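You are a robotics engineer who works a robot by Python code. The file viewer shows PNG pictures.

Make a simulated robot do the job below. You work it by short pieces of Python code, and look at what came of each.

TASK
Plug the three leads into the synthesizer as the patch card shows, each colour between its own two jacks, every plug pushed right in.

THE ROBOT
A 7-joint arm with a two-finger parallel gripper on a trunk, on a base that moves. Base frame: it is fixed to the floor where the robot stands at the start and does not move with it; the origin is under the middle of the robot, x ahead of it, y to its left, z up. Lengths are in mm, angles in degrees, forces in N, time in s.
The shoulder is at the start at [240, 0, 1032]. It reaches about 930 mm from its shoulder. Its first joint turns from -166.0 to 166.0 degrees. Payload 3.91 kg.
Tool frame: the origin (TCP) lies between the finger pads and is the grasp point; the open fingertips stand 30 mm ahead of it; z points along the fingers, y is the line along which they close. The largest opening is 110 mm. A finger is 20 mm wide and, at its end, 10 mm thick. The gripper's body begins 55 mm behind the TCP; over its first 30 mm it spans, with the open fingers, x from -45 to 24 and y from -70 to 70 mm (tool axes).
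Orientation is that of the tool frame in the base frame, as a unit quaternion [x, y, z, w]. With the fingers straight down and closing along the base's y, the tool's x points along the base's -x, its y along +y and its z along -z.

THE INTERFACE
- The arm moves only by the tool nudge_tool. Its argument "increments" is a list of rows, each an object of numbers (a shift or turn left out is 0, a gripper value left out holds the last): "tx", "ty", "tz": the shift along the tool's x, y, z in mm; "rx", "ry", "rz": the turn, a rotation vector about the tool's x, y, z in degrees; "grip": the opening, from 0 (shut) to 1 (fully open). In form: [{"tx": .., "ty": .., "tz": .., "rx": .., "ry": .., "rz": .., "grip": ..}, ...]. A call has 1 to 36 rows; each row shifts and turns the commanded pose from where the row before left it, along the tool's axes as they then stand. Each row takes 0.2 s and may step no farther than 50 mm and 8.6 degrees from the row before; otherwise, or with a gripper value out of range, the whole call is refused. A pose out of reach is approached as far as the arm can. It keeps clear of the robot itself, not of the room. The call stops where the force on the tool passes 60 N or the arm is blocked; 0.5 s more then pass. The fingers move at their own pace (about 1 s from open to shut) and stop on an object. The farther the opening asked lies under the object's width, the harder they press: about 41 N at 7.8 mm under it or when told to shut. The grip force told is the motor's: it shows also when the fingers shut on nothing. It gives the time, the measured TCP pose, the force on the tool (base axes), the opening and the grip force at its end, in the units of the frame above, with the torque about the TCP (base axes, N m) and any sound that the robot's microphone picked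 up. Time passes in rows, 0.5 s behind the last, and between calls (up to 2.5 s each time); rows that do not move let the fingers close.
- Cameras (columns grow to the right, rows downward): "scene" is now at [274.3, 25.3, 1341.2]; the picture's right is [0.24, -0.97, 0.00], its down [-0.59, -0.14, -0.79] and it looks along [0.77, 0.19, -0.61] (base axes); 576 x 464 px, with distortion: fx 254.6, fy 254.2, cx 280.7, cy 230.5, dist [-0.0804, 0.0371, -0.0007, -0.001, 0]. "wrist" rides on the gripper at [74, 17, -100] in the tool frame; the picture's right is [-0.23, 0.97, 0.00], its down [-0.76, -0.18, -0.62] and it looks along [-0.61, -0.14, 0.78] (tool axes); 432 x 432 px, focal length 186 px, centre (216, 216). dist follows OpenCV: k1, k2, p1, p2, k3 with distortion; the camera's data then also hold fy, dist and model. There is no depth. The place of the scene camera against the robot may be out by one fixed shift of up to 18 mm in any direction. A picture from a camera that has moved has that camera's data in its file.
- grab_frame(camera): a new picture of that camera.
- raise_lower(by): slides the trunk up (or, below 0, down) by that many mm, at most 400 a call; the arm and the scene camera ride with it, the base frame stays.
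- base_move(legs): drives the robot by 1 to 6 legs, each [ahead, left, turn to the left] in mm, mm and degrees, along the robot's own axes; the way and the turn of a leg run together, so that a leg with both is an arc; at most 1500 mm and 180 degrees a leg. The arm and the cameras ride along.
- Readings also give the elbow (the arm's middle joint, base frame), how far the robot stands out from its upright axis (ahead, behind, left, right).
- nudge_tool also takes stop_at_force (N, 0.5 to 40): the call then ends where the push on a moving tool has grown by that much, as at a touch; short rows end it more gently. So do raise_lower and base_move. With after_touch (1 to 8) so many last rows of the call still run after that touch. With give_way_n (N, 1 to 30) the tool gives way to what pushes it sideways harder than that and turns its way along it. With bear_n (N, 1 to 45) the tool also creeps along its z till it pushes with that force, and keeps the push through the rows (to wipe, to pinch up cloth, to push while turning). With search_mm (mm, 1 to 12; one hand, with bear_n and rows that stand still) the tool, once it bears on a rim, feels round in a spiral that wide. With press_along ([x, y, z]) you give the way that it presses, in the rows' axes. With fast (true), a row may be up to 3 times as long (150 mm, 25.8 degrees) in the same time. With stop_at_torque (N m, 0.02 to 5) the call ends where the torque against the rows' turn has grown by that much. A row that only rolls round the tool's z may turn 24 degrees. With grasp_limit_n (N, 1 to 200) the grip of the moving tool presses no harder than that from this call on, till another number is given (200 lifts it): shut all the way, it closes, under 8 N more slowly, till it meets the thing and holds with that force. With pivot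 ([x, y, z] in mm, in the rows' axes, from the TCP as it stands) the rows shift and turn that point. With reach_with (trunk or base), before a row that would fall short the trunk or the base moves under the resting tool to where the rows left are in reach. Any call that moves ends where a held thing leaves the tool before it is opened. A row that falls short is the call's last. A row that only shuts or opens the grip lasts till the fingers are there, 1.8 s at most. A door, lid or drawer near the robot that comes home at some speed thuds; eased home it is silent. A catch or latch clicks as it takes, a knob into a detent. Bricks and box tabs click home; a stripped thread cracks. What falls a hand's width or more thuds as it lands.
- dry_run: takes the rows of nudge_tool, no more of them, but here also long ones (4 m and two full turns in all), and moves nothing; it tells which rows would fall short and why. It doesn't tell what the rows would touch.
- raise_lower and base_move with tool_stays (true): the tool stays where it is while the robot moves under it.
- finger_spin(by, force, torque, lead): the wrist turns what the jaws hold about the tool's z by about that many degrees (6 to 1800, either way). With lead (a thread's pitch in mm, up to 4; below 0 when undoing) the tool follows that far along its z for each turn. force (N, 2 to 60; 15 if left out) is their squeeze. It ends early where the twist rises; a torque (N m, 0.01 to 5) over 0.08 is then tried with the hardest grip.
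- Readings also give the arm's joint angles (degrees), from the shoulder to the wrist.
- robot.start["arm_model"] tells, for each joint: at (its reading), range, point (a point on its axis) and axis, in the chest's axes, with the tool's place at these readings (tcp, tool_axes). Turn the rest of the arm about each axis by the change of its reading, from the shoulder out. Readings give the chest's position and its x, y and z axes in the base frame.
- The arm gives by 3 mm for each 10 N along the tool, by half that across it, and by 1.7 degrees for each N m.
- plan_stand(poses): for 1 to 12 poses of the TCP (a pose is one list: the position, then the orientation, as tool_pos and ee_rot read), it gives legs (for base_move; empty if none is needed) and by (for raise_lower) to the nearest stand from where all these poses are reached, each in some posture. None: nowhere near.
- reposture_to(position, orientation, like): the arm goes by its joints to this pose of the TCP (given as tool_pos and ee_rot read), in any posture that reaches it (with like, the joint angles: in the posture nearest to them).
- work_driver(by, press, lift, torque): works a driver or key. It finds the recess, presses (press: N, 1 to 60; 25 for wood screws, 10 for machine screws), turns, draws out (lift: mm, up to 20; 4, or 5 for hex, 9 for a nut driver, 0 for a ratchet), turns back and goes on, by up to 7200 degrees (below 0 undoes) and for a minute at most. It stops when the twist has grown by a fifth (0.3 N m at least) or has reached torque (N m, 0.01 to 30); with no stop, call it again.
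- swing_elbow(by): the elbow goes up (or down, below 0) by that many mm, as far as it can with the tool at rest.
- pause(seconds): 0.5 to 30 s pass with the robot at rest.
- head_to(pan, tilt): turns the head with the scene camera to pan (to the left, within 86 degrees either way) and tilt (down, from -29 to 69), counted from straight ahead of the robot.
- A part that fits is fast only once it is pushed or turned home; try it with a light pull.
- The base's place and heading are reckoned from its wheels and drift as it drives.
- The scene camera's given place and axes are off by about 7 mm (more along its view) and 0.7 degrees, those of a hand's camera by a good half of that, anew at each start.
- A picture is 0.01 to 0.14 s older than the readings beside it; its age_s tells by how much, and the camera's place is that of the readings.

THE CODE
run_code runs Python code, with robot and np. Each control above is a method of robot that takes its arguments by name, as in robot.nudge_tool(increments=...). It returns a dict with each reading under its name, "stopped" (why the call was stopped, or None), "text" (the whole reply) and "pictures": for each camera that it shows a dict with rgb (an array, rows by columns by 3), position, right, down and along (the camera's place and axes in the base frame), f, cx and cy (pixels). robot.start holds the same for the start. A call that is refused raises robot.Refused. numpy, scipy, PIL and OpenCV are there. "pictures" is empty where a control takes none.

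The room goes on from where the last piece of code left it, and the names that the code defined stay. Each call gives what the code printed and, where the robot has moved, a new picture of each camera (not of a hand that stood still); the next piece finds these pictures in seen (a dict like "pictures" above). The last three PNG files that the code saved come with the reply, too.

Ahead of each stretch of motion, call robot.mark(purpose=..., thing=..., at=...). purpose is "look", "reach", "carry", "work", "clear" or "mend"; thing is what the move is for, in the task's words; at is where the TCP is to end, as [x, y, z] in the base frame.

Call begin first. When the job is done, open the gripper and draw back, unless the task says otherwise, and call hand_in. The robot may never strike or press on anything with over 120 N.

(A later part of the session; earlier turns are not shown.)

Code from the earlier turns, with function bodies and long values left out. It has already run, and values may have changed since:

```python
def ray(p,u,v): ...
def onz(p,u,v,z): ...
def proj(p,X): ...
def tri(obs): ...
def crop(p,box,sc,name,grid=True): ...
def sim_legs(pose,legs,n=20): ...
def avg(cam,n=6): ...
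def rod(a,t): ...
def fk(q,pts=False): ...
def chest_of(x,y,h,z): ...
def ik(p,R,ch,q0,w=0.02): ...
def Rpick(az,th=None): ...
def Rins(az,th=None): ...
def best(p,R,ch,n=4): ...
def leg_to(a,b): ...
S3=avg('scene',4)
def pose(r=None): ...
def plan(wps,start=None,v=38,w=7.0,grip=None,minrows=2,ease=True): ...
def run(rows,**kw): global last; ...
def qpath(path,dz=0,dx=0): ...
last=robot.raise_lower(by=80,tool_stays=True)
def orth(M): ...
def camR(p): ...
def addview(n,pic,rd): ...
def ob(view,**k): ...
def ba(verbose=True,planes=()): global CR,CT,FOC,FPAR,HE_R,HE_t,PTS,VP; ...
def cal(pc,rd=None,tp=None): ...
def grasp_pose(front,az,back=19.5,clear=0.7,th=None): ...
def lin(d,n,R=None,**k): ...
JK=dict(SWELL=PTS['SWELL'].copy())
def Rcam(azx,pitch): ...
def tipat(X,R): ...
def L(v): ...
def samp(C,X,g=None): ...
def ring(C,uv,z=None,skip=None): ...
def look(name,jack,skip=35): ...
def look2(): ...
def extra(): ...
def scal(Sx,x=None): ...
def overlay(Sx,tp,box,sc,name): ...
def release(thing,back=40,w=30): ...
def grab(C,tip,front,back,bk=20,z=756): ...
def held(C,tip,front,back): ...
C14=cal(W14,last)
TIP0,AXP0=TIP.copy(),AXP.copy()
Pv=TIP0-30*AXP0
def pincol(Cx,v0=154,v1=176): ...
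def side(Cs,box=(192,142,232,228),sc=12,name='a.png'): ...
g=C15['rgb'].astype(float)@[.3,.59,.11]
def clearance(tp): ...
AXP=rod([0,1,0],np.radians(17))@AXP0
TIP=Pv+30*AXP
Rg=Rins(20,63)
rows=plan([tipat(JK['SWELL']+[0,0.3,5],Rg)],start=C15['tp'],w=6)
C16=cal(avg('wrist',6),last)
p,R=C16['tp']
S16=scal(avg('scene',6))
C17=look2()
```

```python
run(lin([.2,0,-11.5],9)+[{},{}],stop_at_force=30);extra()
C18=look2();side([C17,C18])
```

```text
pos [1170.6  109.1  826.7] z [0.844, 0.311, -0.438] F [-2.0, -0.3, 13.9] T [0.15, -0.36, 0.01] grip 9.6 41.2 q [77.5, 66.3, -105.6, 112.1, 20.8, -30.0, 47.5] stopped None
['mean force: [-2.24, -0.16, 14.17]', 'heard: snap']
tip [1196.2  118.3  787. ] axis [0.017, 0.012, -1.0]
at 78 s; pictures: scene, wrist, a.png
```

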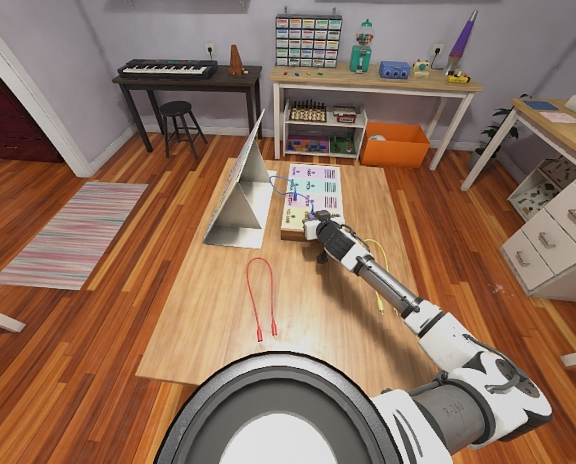

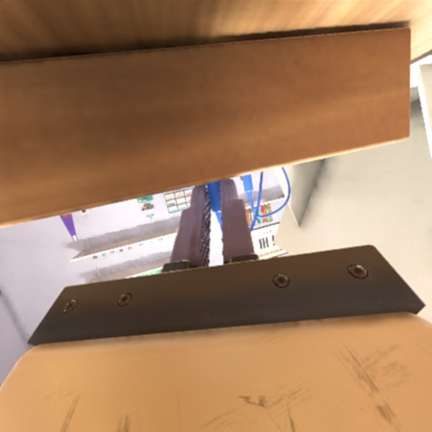

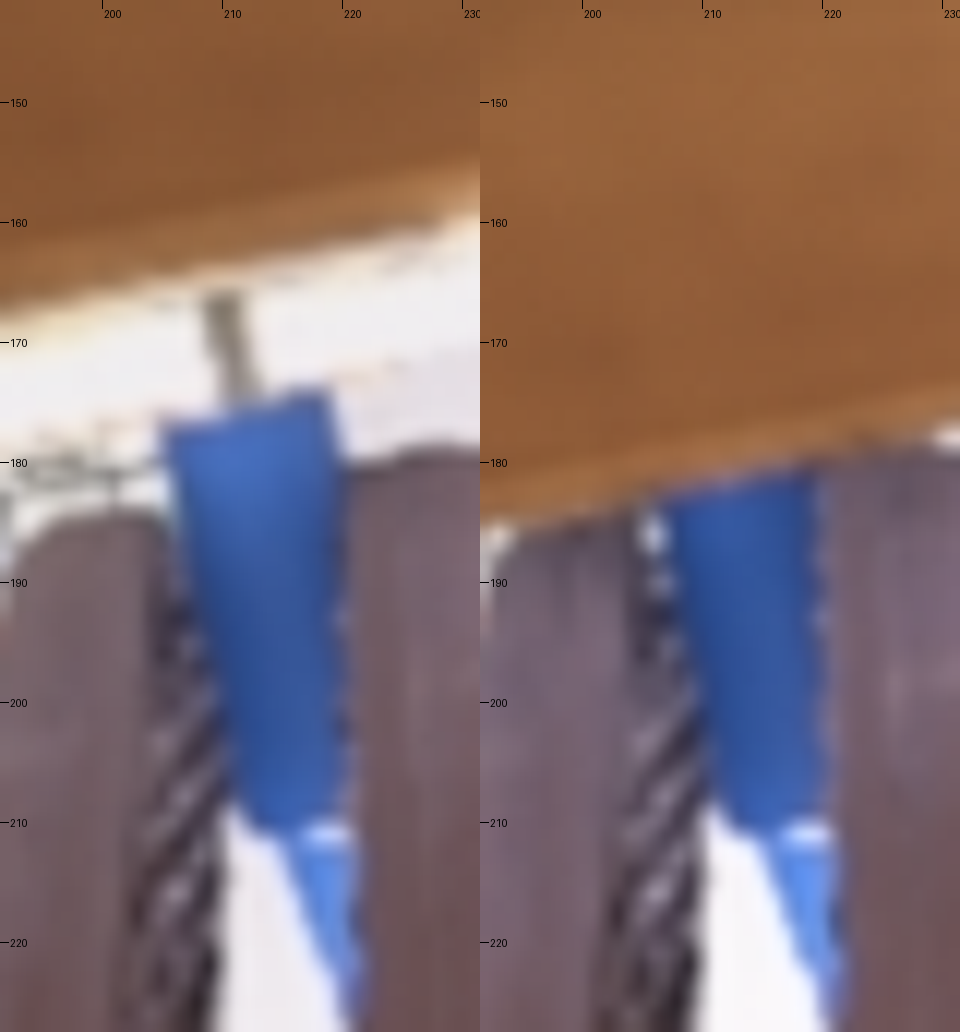

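```python
run(lin([-.2,0,8.7],4)+[{},{},{}]);extra()
C19=look2();side([C18,C19])
S=scal(avg('scene',4));crop(S,(235,250,295,355),10,'b.png')
print(onz(scal(S3),119,366,750),onz(scal(S3),470,412,750))
```

```text
pos [1170.6  108.5  827. ] z [0.831, 0.31, -0.462] F [-3.3, -1.1, -4.6] T [-0.04, 0.11, 0.01] grip 9.6 41.3 q [76.9, 67.7, -105.4, 112.5, 22.7, -31.2, 47.6] stopped None
['mean force: [-2.69, -0.56, -4.01]']
tip [1195.3  118.2  786.6] axis [-0.009, 0.006, -1.0]
[682.5 478.1 750. ] [ 703.  -209.3  750. ]
at 80 s; pictures: scene, wrist, a.png, b.png
```

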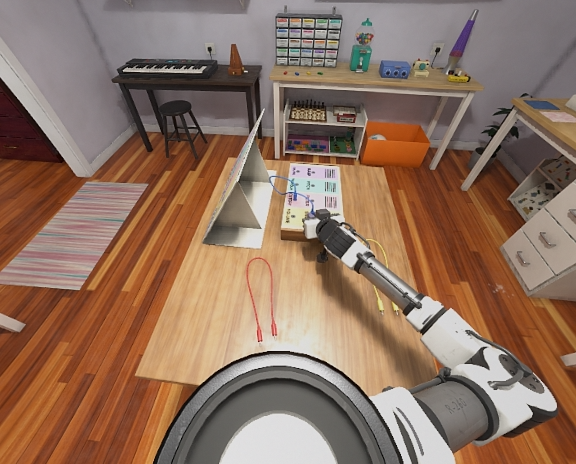

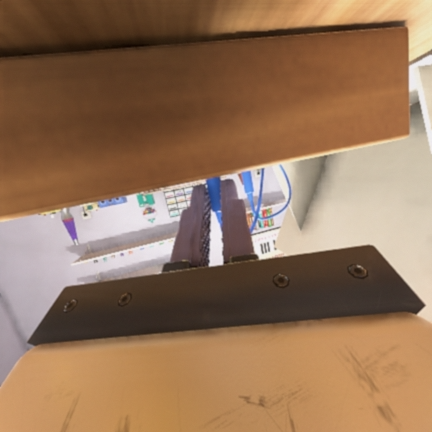

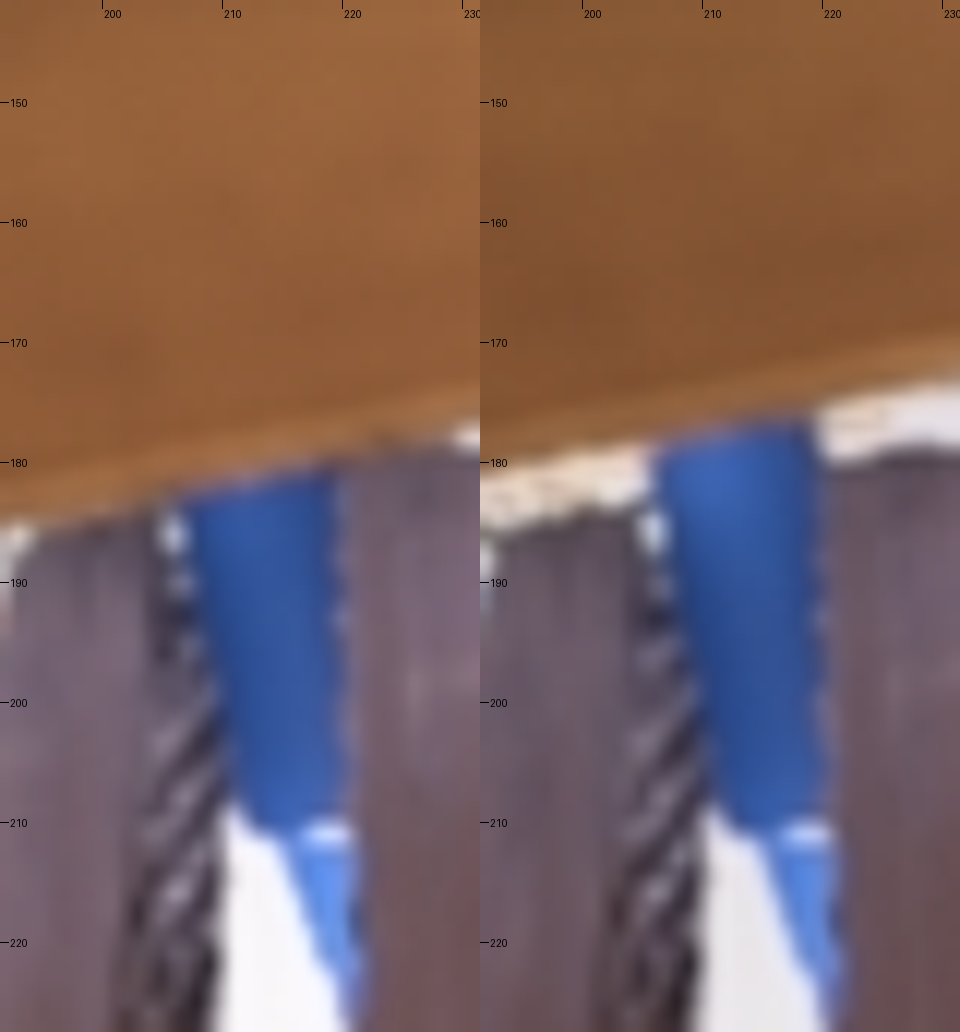

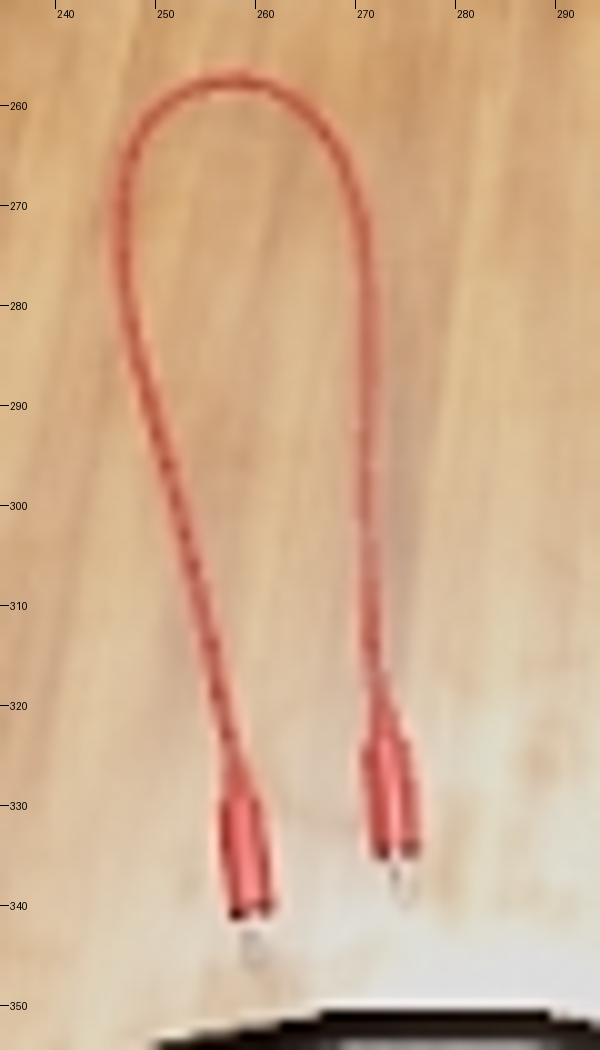

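```python
A=onz(S,274.7,340,756);F=onz(S,274,334.8,756);B=onz(S,272.4,319,756);az=np.degrees(np.arctan2(*(A-B)[1::-1]));print(A,F,B,az)
cab=np.array([onz(S,u,v,752) for u,v in [(272.4,319),(271.3,300),(271,274),(268.5,264),(263,258.8),(257,257.5),(251,260),(247.2,266),(246.8,277),(250,292),(258,325)]]);print('cable length',np.linalg.norm(np.diff(cab,axis=0),axis=1).sum())
release("the blue plug in SWELL")
crop(avg('wrist',3),(150,120,330,280),6,'c.png')
TH=38
gp,gR=grasp_pose(F,az,clear=32)
rows=plan([([1010,135,885],Rcam(-165,105)),(gp+[25,-3,40],Rcam(az,52)),(gp,gR)]);qpath(plan.path)
t=robot.dry_run(increments=rows+lin([0,0,-36],1,gR))['text'];print(t)
if t.startswith('every row'):
    robot.mark(purpose="reach",thing="the red lead's first plug",at=L(gp-[0,0,31.5]))
    run(rows)
    C20=cal(avg('wrist',4),last);crop(C20,(160,140,280,270),8,'a.png')
```

```text
[808.1 176.4 756. ] [820.4 180.1 756. ] [859.9 190.7 756. ] -164.62394476693763
cable length 446.1418914778329
pos [1138.4   96.   846.6] z [0.837, 0.309, -0.452] F [0.1, 0.5, 0.7] T [-0.02, 0.0, -0.02] grip 30.5 0.0 q [83.0, 69.2, -106.5, 119.3, 23.2, -32.2, 47.1] stopped None
0 [  82.3   72.  -106.1  121.5   26.9  -35.9   47.5] 0.0 [ 688.4 -194.9  991.9]
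3 [  77.4   85.4 -101.6  129.4   50.6  -54.4   49.2] 0.0 [ 721.7 -203.7 1076.9]
6 [ 70.9  92.1 -96.9 130.4  72.4 -70.5  50.5] 0.0 [ 759.9 -188.2 1121.6]
9 [ 63.1  94.3 -96.6 127.5  90.3 -82.8  52. ] 0.0 [ 801.9 -161.7 1135.7]
12 [  54.2   95.  -101.7  122.9  105.5  -89.9   54.2] 0.0 [ 844.4 -126.1 1136.6]
15 [  45.9   93.4 -110.9  116.3  118.3  -94.    53.3] 0.0 [ 878.3  -89.1 1121.5]
17 [  41.5   90.2 -117.8  110.8  122.4  -95.3   50.9] 0.0 [ 893.4  -67.6 1097.2]
every row is in reach
pos [854.4 192.1 808.5] z [-0.765, -0.208, -0.609] F [1.1, -0.4, 0.3] T [-0.03, 0.02, 0.0] grip 30.5 0.0 q [43.1, 86.9, -115.3, 110.8, 120.5, -98.7, 53.3] stopped None
at 85 s; pictures: scene, wrist, c.png, a.png
```

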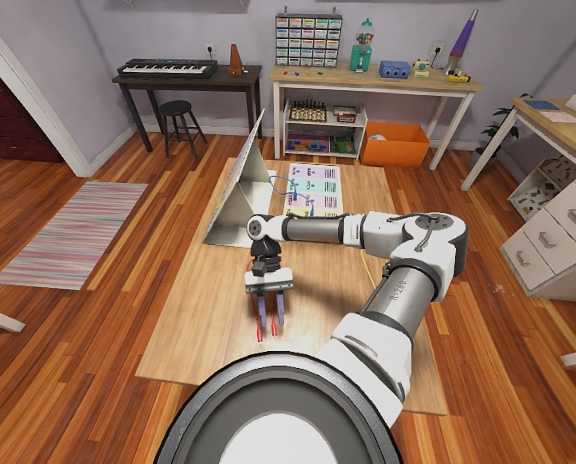

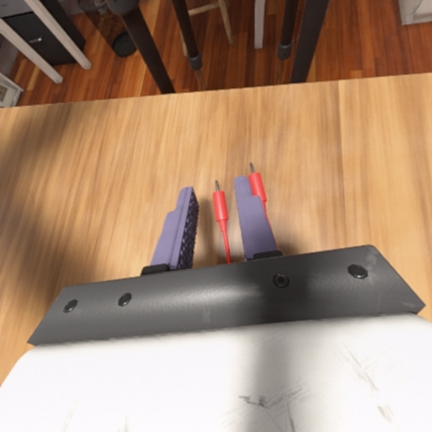

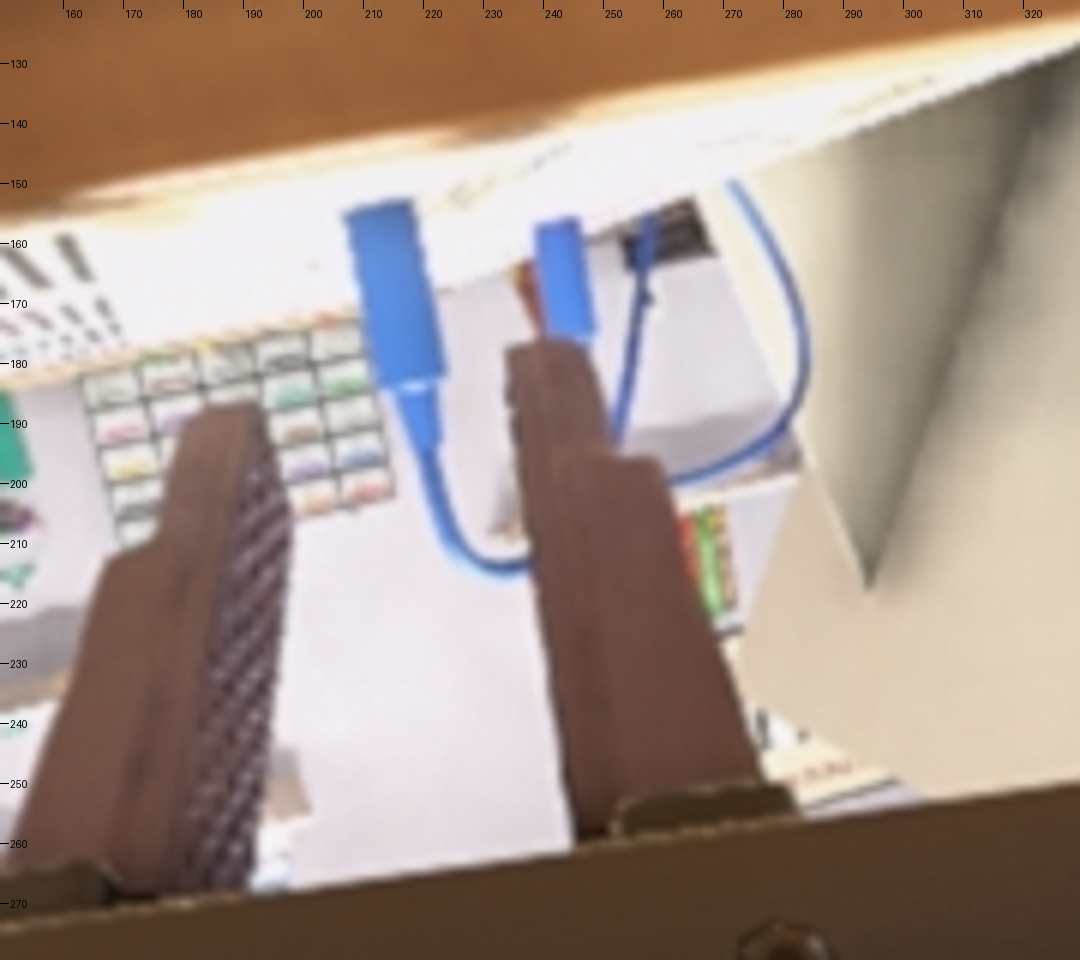

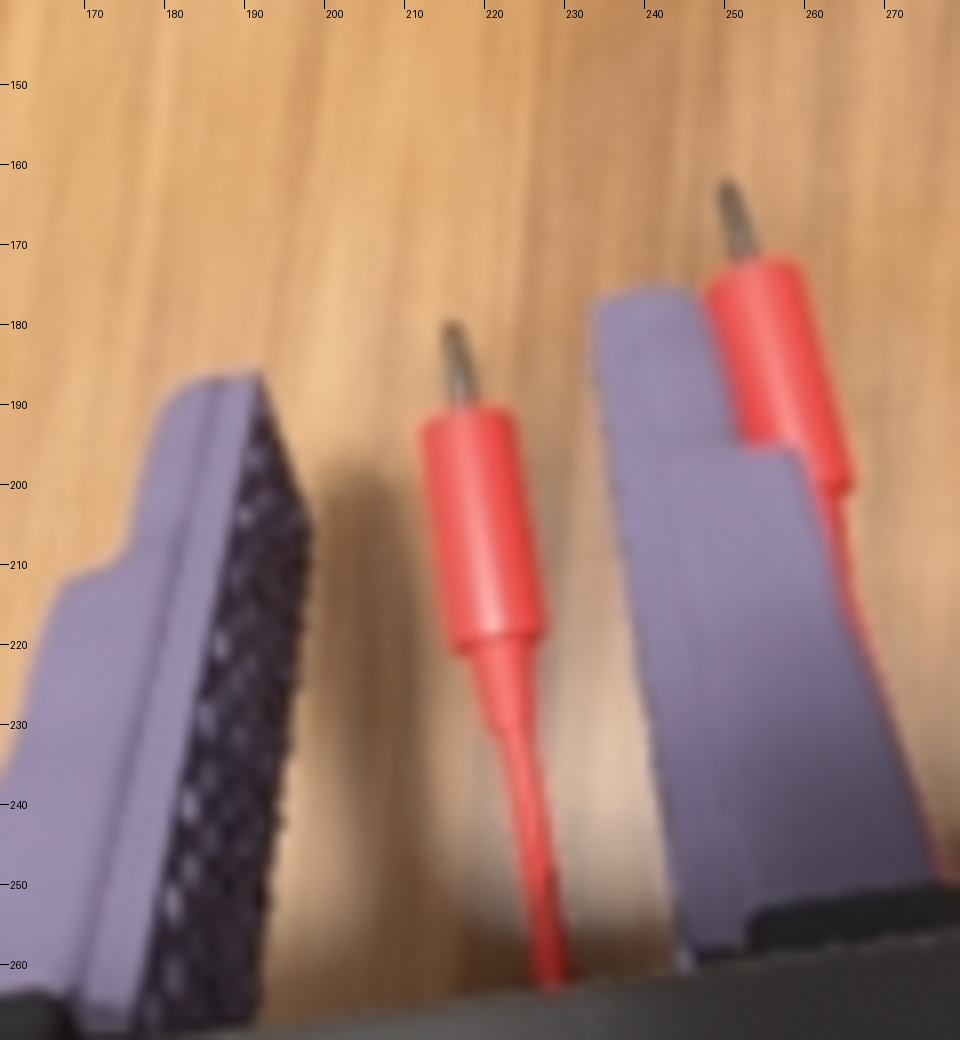

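```python
print(onz(C20,250.3,162,756),onz(C20,253.6,173.5,756),onz(C20,260.3,201.5,756))
C21=grab(C20,(215.9,179.6),(217.9,192),(222,219.8),bk=19);print(C21['tp'][0])
crop(C21,(0,0,432,130),3,'b.png')
```

```text
[787.2 209.3 756. ] [799.2 213.5 756. ] [826.8 221.9 756. ]
[array([807.2, 177.3, 756. ]), array([820.1, 180.9, 756. ]), array([847.2, 188.3, 756. ])] -164.61331353900462 13.31668910761669 28.14172715823013
pos [856.3 189.6 776.5] z [-0.757, -0.214, -0.617] F [-0.1, 0.1, -0.5] T [-0.01, 0.0, 0.0] grip 10.4 40.3 q [42.0, 84.6, -118.2, 108.2, 117.0, -96.9, 51.2] stopped None
[856.5 189.8 776.8]
at 89 s; pictures: scene, wrist, a.png, b.png
```

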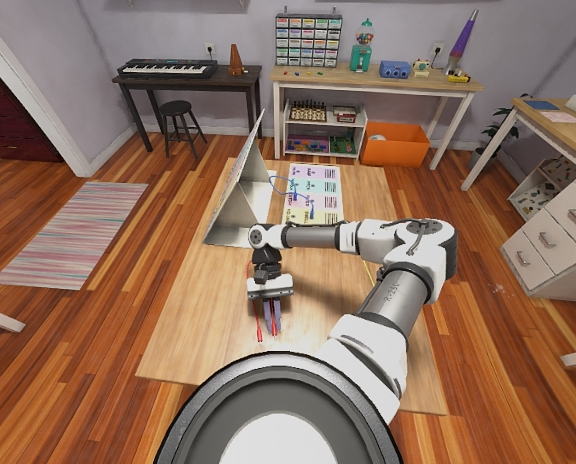

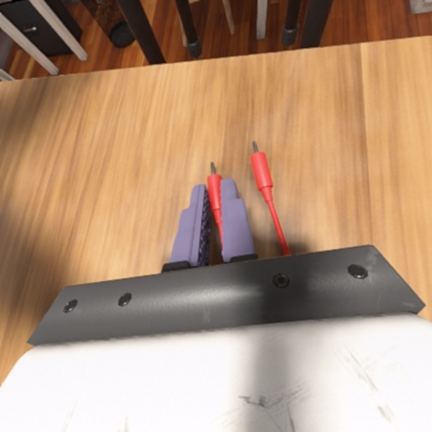

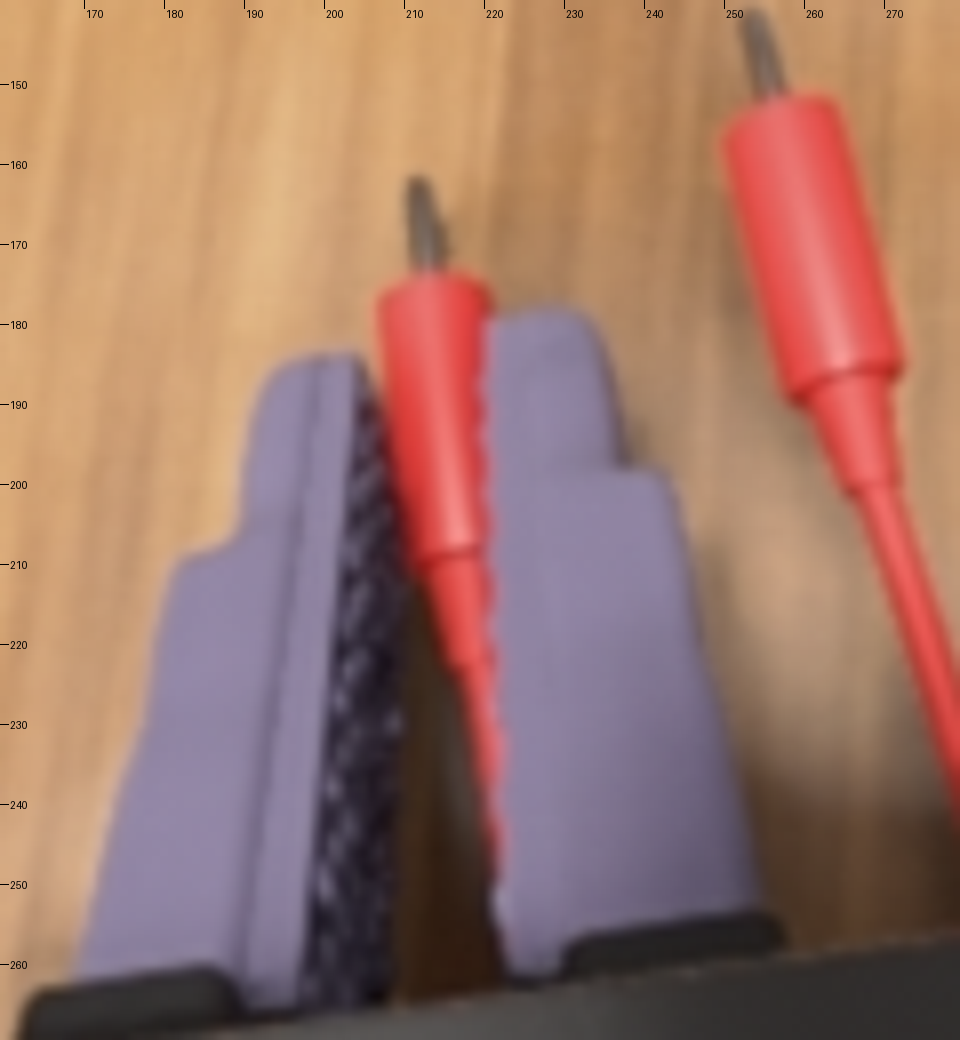

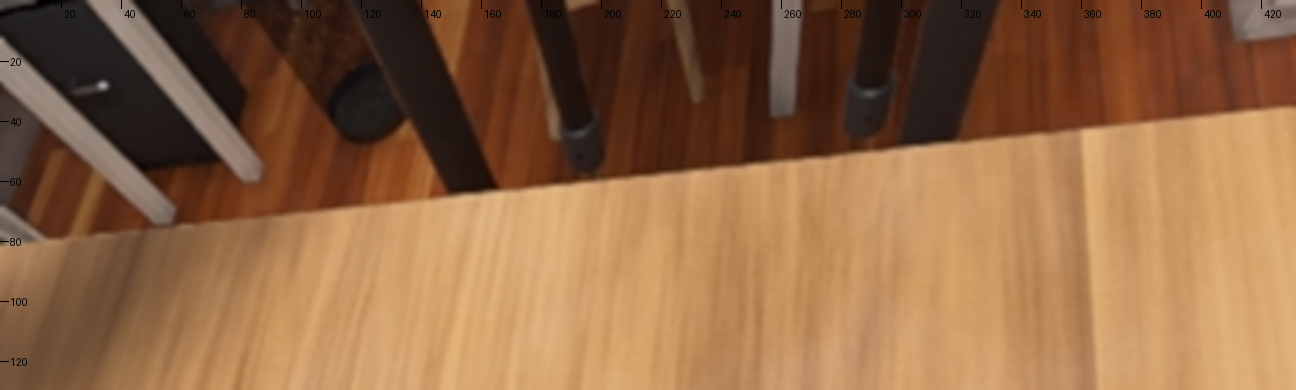

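```python
TIP,AXP=held(C21,(211.5,161.2),(213.7,176),(217.3,209.3))
Rg=Rins(55);J=JK['FILTER']
wps=[tipat([825,174,800],Rcam(-163,48)),tipat([1000,125,875],Rcam(-150,85)),tipat([1200,90,892],Rcam(-133,117)),tipat(J+[-6,-3,45],Rcam(-126,127)),tipat(J+[0,0,11],Rg)]
rows=plan(wps,v=35);qpath(plan.path);print([np.round(p+R@TIP).tolist() for p,R in plan.path])
t=robot.dry_run(increments=rows+lin([0,0,-30],1,Rg))['text'];print(t)
if t.startswith('every row'):
    robot.mark(purpose="carry",thing="the red lead's first plug to the FILTER jack",at=L(tipat(J,Rg)[0]))
    run(rows)
    C,c,tip=look('C22','FILTER');side([C21,C22]);pincol(C21);pincol(C22)
```

```text
held 756.5 [array([15.8,  0.5, 52.8]), array([ 7.5,  0.5, 42.3]), array([-9.9, -0.4, 20.3])] [0.619, 0.022, 0.785]
0 [  42.6   88.1 -116.9  111.3  117.7  -94.9   51.6] 0.0 [ 889.   -72.8 1084.8]
3 [  49.8   99.6 -105.5  119.9  113.4  -90.8   46.4] 0.0 [ 861.  -104.7 1163.8]
6 [ 57.9 101.7 -95.7 117.  103.4 -87.5  31.7] 0.0 [ 824.2 -136.6 1182.4]
9 [ 62.7  95.9 -90.1 107.6  95.1 -79.   10.5] 0.0 [ 803.2 -159.4 1149.8]
12 [ 61.1  87.3 -85.1  91.9  94.  -68.7 -14.5] 0.0 [ 812.1 -154.8 1099. ]
15 [ 51.8  76.8 -83.   73.3  96.4 -61.2 -36.2] 0.0 [ 850.3 -109.2 1035. ]
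16 [ 51.3  75.1 -83.3  71.9  96.2 -60.2 -38.4] 0.0 [ 850.4 -105.2 1024. ]
[[811.0, 176.0, 772.0], [824.0, 174.0, 799.0], [844.0, 170.0, 818.0], [871.0, 162.0, 835.0], [903.0, 152.0, 850.0], [939.0, 141.0, 862.0], [976.0, 131.0, 871.0], [1011.0, 123.0, 876.0], [1048.0, 113.0, 880.0], [1087.0, 103.0, 884.0], [1127.0, 95.0, 888.0], [1165.0, 90.0, 890.0], [1201.0, 90.0, 892.0], [1235.0, 100.0, 881.0], [1265.0, 113.0, 858.0], [1278.0, 120.0, 829.0], [1280.0, 121.0, 811.0]]
every row is in reach
pos [1268.1  105.2  861.2] z [0.354, 0.507, -0.786] F [0.0, 0.3, 0.4] T [-0.02, -0.02, 0.03] grip 10.4 40.9 q [51.3, 74.7, -82.7, 71.5, 96.2, -60.5, -38.8] stopped None
jack [1278.   122.1  799.8] [211.3 149.4] 7.33 known [1279.7  121.   799.8] tip [1279.4  121.8  810.2] d [ -1.4   0.3 -10.4] d(known) [  0.3  -0.8 -10.4] axis [-0.02, 0.014, -1.0] tip px [[211.5 161.2]]
154:204.0/0 155:204.0/0 156:204.0/0 157:205.0/0 158:205.0/0 159:205.0/0 160:205.0/0 161:211.81/8 162:211.71/126 163:211.77/166 164:211.74/164 165:211.77/136 166:211.89/97 167:211.82/65 168:212.33/115 169:212.31/88 170:212.25/73 171:212.1/45 172:212.32/47 173:212.29/28 174:212.9/39 175:210.25/11
154:208.17/123 155:208.44/62 156:206.59/21 157:206.0/2 158:205.25/0 159:212.0/3 160:205.0/0 161:205.0/0 162:210.26/338 163:210.77/315 164:211.49/83 165:211.61/134 166:211.02/321 167:210.64/294 168:212.5/201 169:212.07/256 170:211.83/366 171:212.48/285 172:212.6/249 173:212.77/202 174:213.11/251 175:212.31/254
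at 93 s; pictures: scene, wrist, a.png
```

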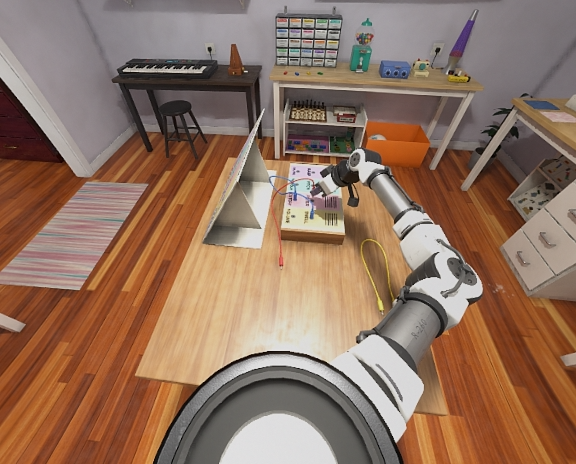

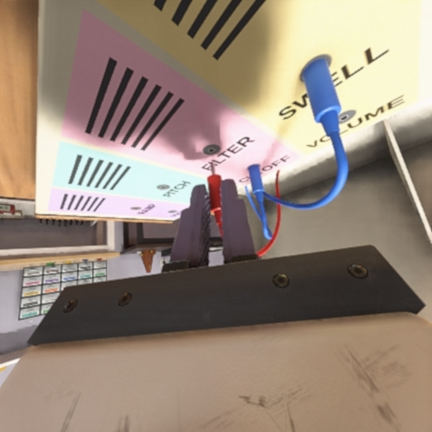

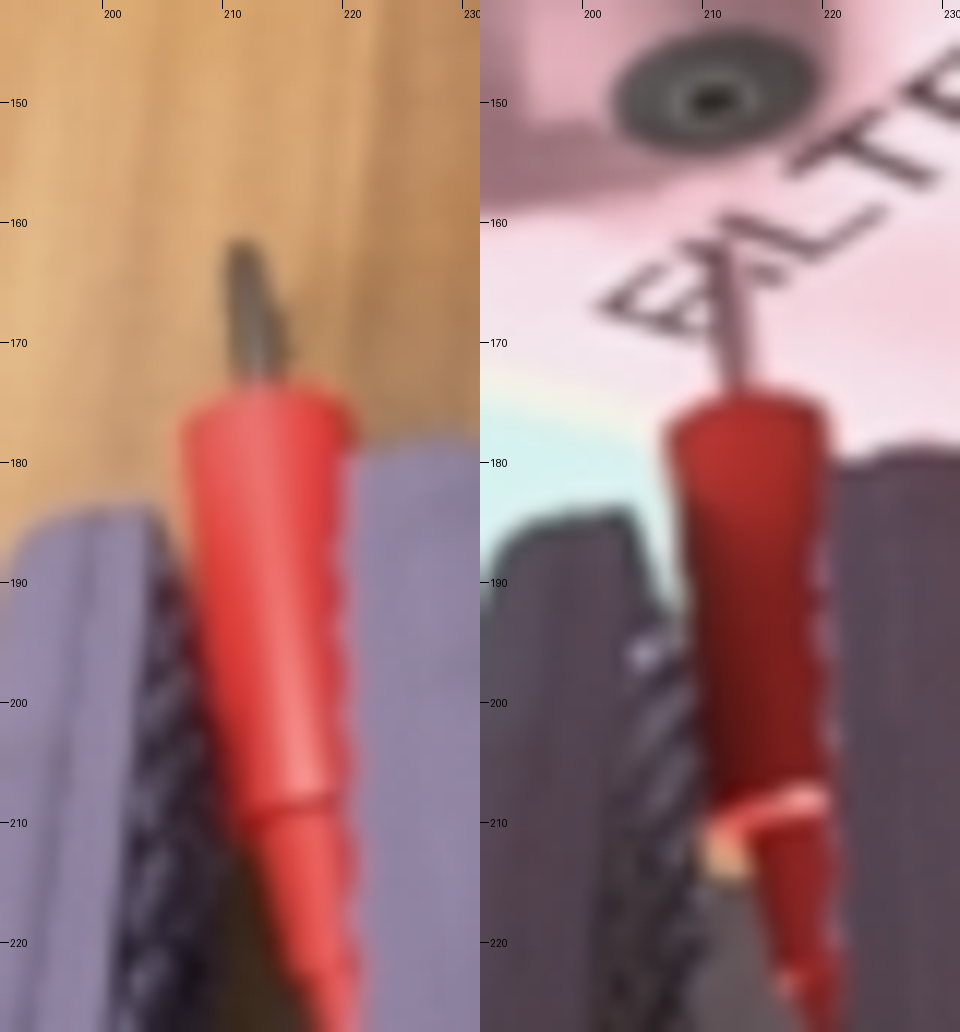

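```python
import re
def meanF():
    m=re.search(r'mean force: \[(.*?)\]',last['text']);return np.array([float(x) for x in m.group(1).split(',')]) if m else np.array(last['wrist_force'])
def insert(C,d,thing):
    p,R=C['tp'];robot.mark(purpose="work",thing=thing,at=L(p+np.array(d)+[0,0,-14]))
    run(lin([d[0],d[1],(d[2]+2)*.4],1)+lin([0,0,(d[2]+2)*.6],2)+lin([0,0,-10],8)+[{},{}],stop_at_force=9);extra()
    p,R=pose();tz=(p+R@TIP)[2];Fm=meanF();print('tip z',tz)
    if last['stopped'] or tz>796: return False
    return home(tz,Fm)
def home(tz,Fm):
    run(lin([Fm[0]*.15,Fm[1]*.15,-(tz-786.3)-(12-Fm[2])*.55],9)+[{},{}],stop_at_force=30);extra()
    if 'snap' not in last['text'] or last['stopped']: return False
    run(lin([0,0,(meanF()[2]+2)*.52],3)+[{},{},{}]);extra()
    return True
ok=insert(C22,[-1.5,0.1,-10.4],"push the red plug into the FILTER jack");print(ok)
C23=look2();side([C22,C23])
S=scal(avg('scene',4));crop(S,(250,160,350,280),9,'b.png')
```

```text
pos [1267.6  103.5  843.5] z [0.36, 0.508, -0.783] F [3.5, 0.3, 2.1] T [0.08, -0.13, -0.04] grip 10.4 41.4 q [51.6, 73.7, -84.3, 71.4, 96.2, -58.6, -39.7] stopped None
['mean force: [2.94, 0.56, 1.96]']
tip z 792.318115466874
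pos [1267.   103.4  837.8] z [0.365, 0.513, -0.777] F [2.0, 1.0, 10.9] T [0.18, -0.21, -0.02] grip 10.4 41.0 q [51.7, 72.7, -84.2, 71.0, 95.8, -58.1, -40.6] stopped None
['mean force: [2.49, 0.41, 10.5]', 'heard: snap']
pos [1267.5  103.7  838. ] z [0.355, 0.508, -0.784] F [1.1, 0.7, 0.2] T [0.07, -0.07, -0.01] grip 10.4 41.0 q [51.3, 73.0, -84.2, 70.7, 95.8, -58.7, -40.2] stopped None
['mean force: [0.36, 0.83, 0.79]']
True
tip [1278.4  120.6  786.7] axis [-0.02, 0.016, -1.0]
at 100 s; pictures: scene, wrist, a.png, b.png
```

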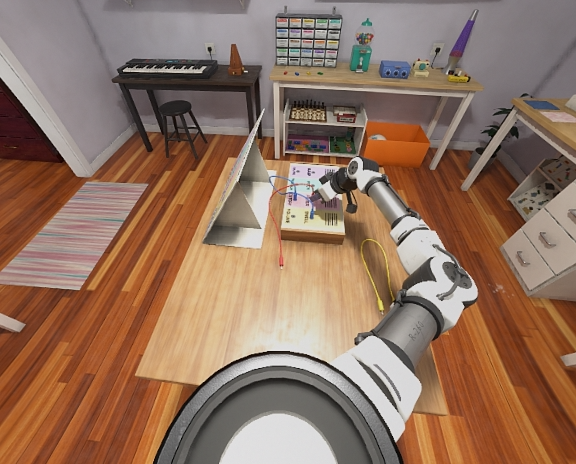

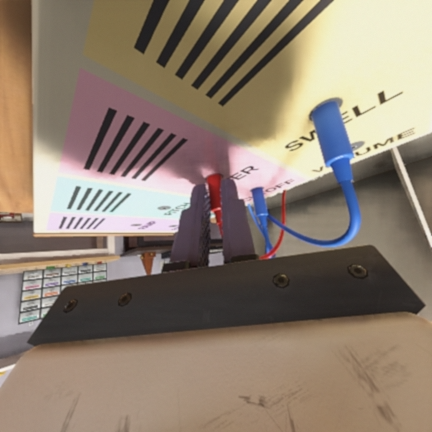

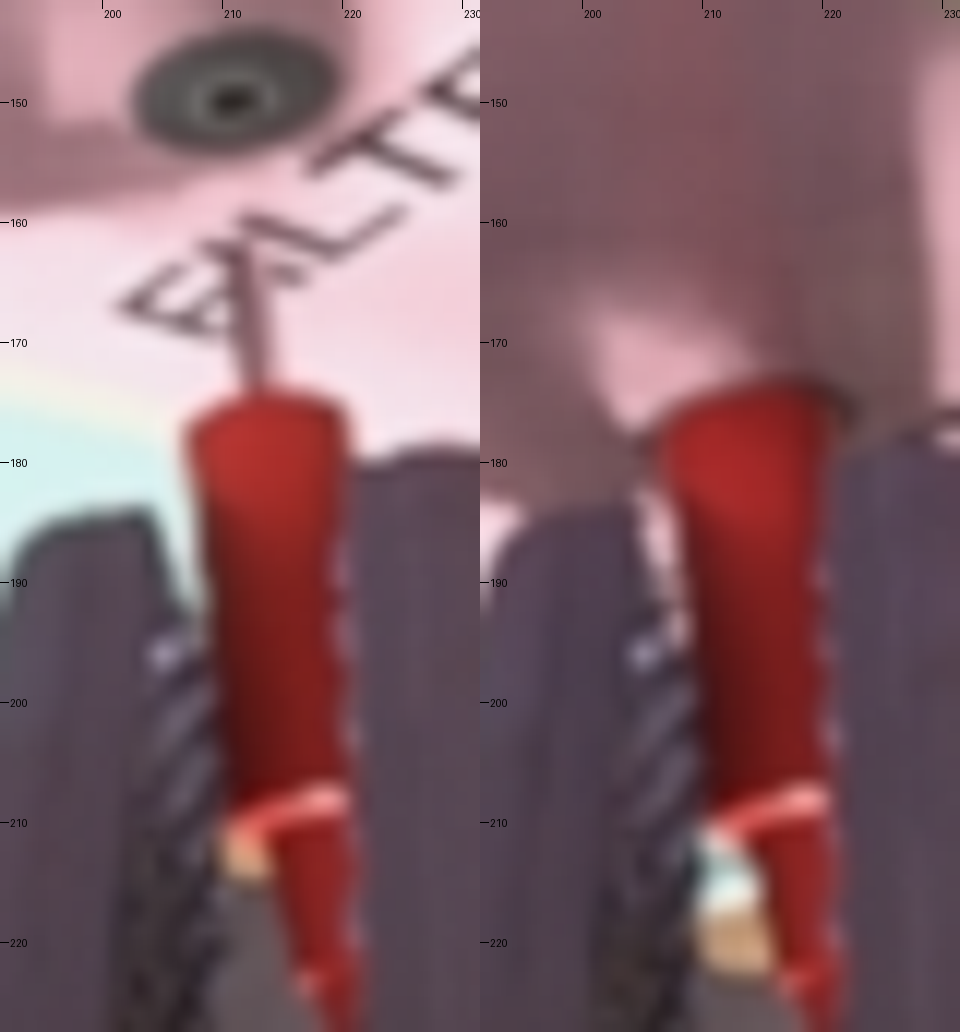

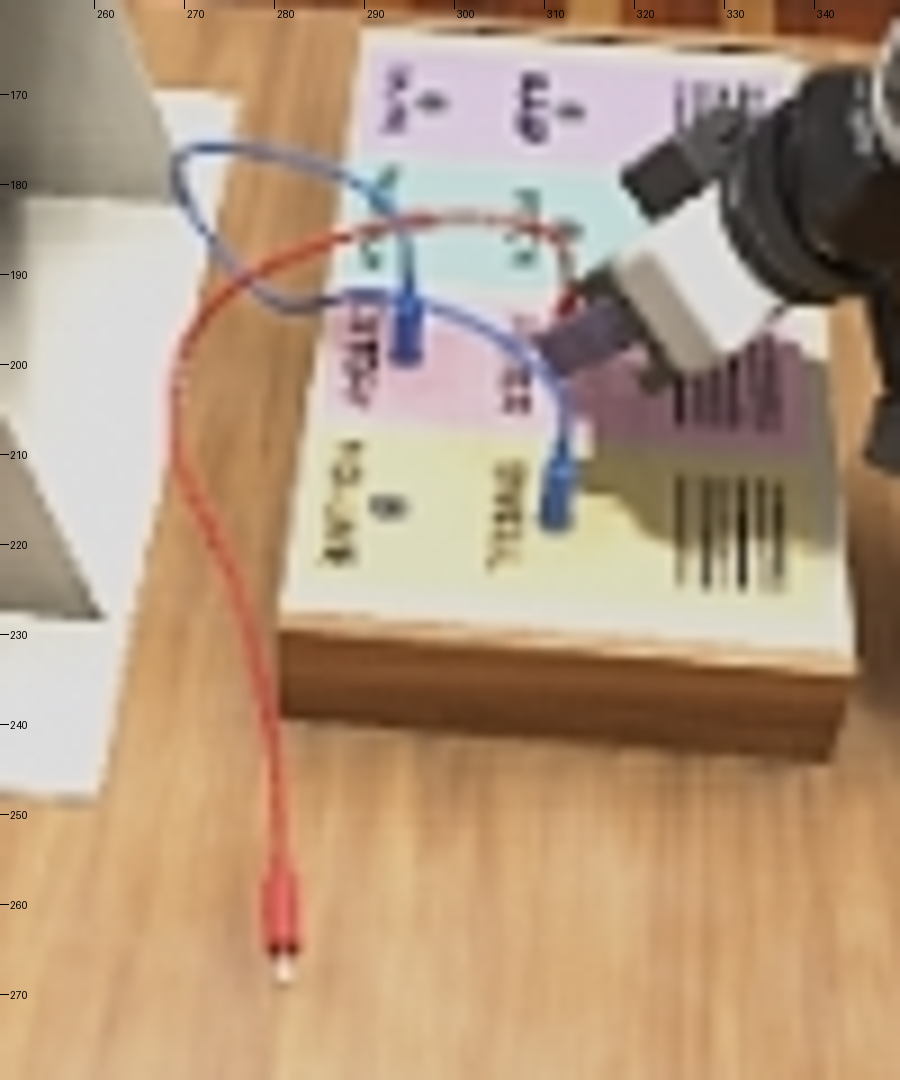

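```python
run(lin([0,0,2.1],1)+[{},{},{}]);extra()
A=onz(S,281,268.5,756);F=onz(S,280.9,264.8,756);B=onz(S,280.6,254,756);az=np.degrees(np.arctan2(*(A-B)[1::-1]));print(A,F,B,az,'corner',onz(S,280.7,229.5,801.5))
assert meanF()[2]<-1
release("the red plug in FILTER",back=45)
crop(avg('wrist',3),(150,120,330,280),6,'c.png')
TH=62
gp,gR=grasp_pose(F,az,clear=32)
rows=plan([([1165,70,935],Rcam(-138,112)),([1060,150,900],Rcam(-160,80)),(gp+[-2,-5,35],Rcam(az+2,66)),(gp,gR)]);qpath(plan.path);print([np.round(p).tolist() for p,R in plan.path])
t=robot.dry_run(increments=rows+lin([0,0,-36],1,gR))['text'];print(t)
if t.startswith('every row'):
    robot.mark(purpose="reach",thing="the red lead's second plug",at=L(gp-[0,0,31.5]))
    run(rows)
    C24=cal(avg('wrist',4),last);crop(C24,(160,130,280,260),8,'a.png')
```

```text
pos [1267.4  103.8  838.1] z [0.353, 0.505, -0.787] F [2.9, 0.8, -2.6] T [-0.03, -0.06, -0.05] grip 10.4 41.3 q [51.4, 73.1, -84.2, 71.0, 95.5, -58.7, -39.8] stopped None
['mean force: [3.12, 0.66, -4.01]']
[1015.3  190.7  756. ] [1028.2  192.9  756. ] [1067.5  199.5  756. ] -170.49458927097723 corner [1127.6  208.   801.5]
pos [1249.6   81.4  873.9] z [0.353, 0.505, -0.787] F [0.7, -0.4, 0.4] T [-0.02, -0.01, 0.0] grip 30.4 0.1 q [55.7, 75.0, -82.2, 75.7, 96.3, -62.5, -38.4] stopped None
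0 [ 58.2  77.3 -83.2  80.9  94.5 -63.8 -31.9] 0.0 [ 821.3 -135.3 1035.9]
3 [ 64.1  88.7 -86.4  98.7  90.6 -74.6  -2.7] 0.0 [ 796.4 -164.3 1105.1]
6 [ 59.4  94.5 -91.4 105.4  94.5 -84.9  20.5] 0.0 [ 820.  -145.4 1138.3]
9 [ 47.   96.2 -99.1 100.  104.  -91.7  37.3] 0.0 [ 873.9  -90.  1144.7]
12 [  36.4   90.9 -108.4   86.3  110.8  -92.8   40.3] 0.0 [ 910.8  -36.6 1105.6]
[[1234.0, 77.0, 889.0], [1204.0, 72.0, 915.0], [1177.0, 70.0, 932.0], [1154.0, 71.0, 935.0], [1130.0, 79.0, 932.0], [1108.0, 93.0, 927.0], [1087.0, 111.0, 920.0], [1071.0, 130.0, 911.0], [1061.0, 147.0, 902.0], [1055.0, 166.0, 887.0], [1051.0, 185.0, 863.0], [1051.0, 195.0, 833.0], [1053.0, 197.0, 813.0]]
every row is in reach
pos [1053.8  195.8  814. ] z [-0.464, -0.077, -0.882] F [0.1, 0.3, 0.8] T [0.0, 0.0, -0.04] grip 30.4 0.1 q [37.5, 87.7, -104.5, 86.3, 107.3, -96.2, 41.1] stopped None
at 105 s; pictures: scene, wrist, c.png, a.png
```

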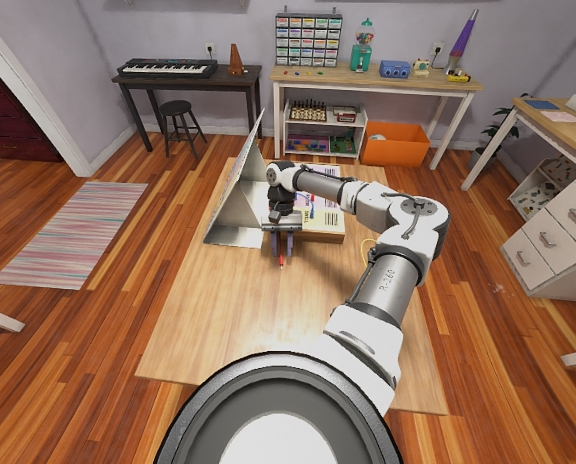

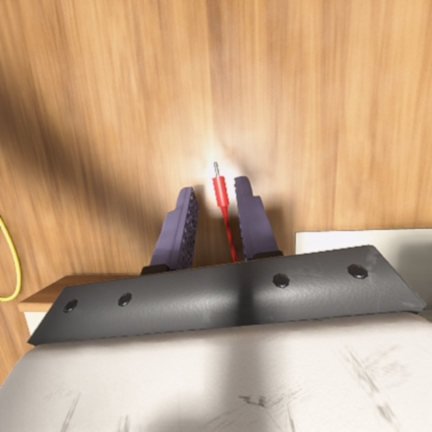

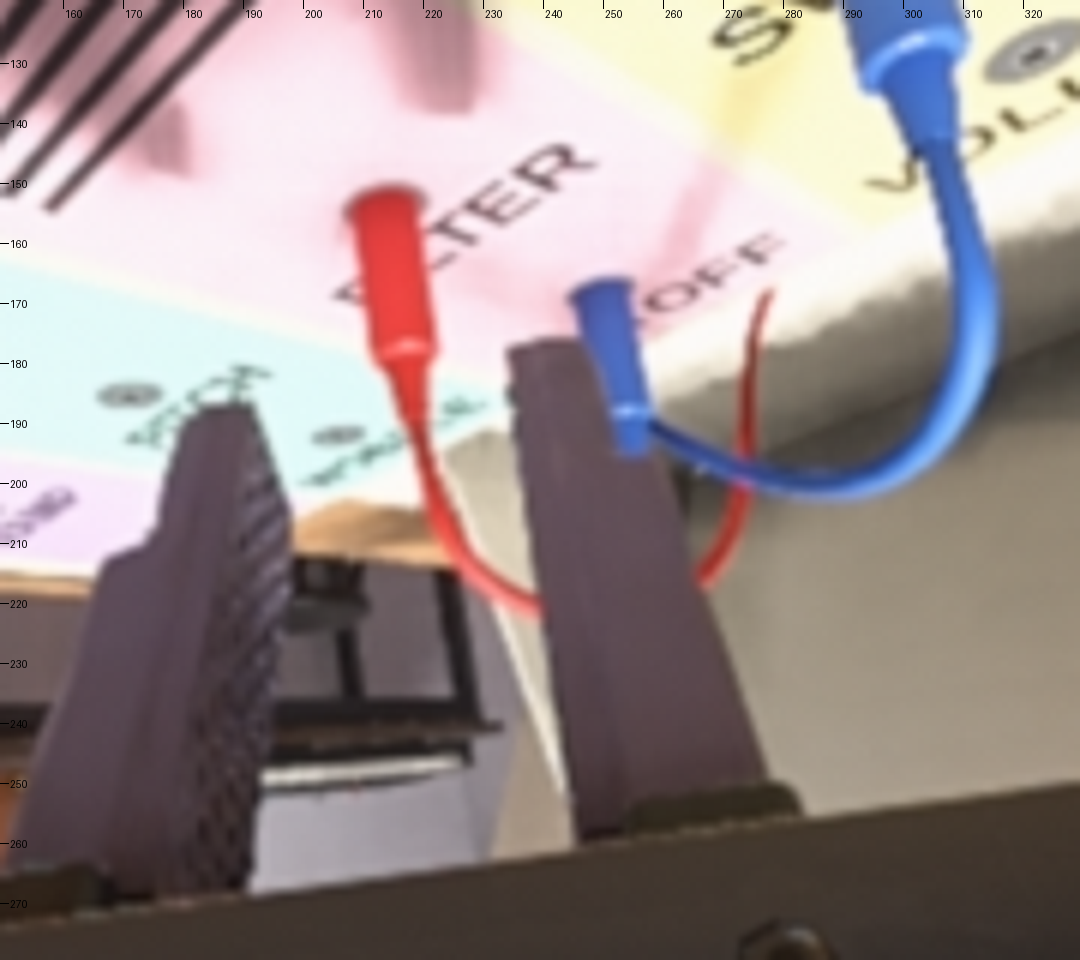

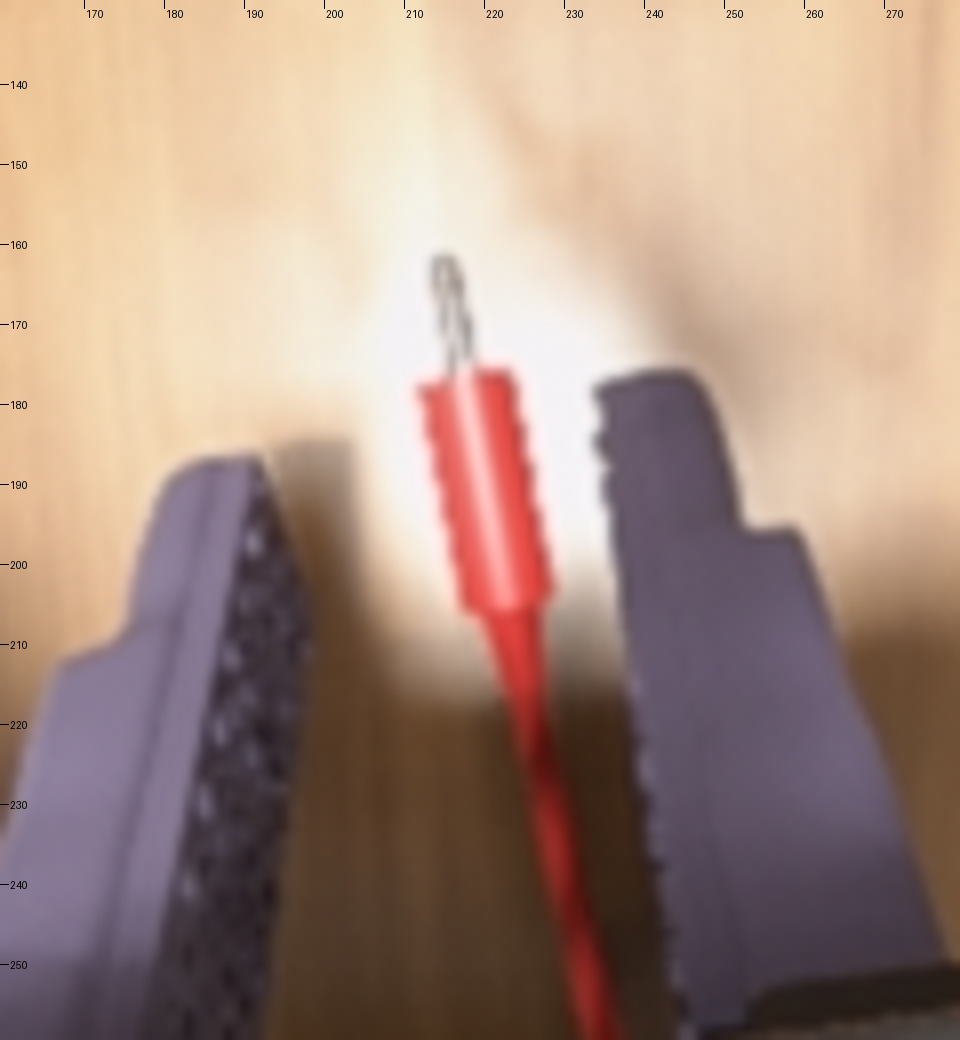

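```python
C25=grab(C24,(214.9,161),(217.6,176.7),(222.8,205.3),bk=19)
assert 8<last['grip_width']<13
p,R=C25['tp'];a=R[:,2].copy();a[2]=0;a/=np.linalg.norm(a);az=np.degrees(np.arctan2(a[1],a[0]))
robot.mark(purpose="carry",thing="the red lead's second plug, clear of the synthesizer for a flat grasp",at=L(p+45*a))
run(lin(8*a+[0,0,1.5],1)+lin(30*a,2)+lin(7*a-[0,0,.7],1)+[dict(grip=28/110)],stop_at_force=4)
p,R=pose();TH=41
cor=p+R@[-9.7,0,29.7];gR=Rpick(az);gp=cor+[0,0,5]-gR@[-9.7,0,29.7]
if not last['stopped']:
    robot.mark(purpose="reach",thing="the red lead's second plug",at=L(gp-[0,0,5]))
    run(plan([(gp,gR)],w=6))
    C26=cal(avg('wrist',4),last);crop(C26,(160,140,280,270),8,'a.png')
```

```text
[array([1013.6,  191.2,  756. ]), array([1027.9,  193.4,  756. ]), array([1055. ,  197.7,  756. ])] -171.06342701066572 14.434885938017795 27.466484139217513
pos [1051.5  197.5  781.4] z [-0.465, -0.075, -0.882] F [-1.0, -0.3, -0.2] T [0.02, 0.02, 0.02] grip 10.6 40.7 q [36.8, 84.6, -106.1, 84.4, 104.8, -94.6, 41.3] stopped None
pos [1006.8  190.   782.9] z [-0.465, -0.075, -0.882] F [0.3, -0.6, -0.1] T [-0.01, 0.02, 0.03] grip 27.7 0.1 q [42.5, 84.6, -106.6, 95.5, 103.5, -93.3, 46.8] stopped None
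pos [1019.4  193.7  784.1] z [-0.748, -0.113, -0.654] F [0.2, 0.2, -0.5] T [0.0, -0.02, 0.0] grip 27.7 0.1 q [30.7, 84.6, -113.2, 74.2, 120.4, -106.2, 36.5] stopped None
at 113 s; pictures: scene, wrist, a.png
```

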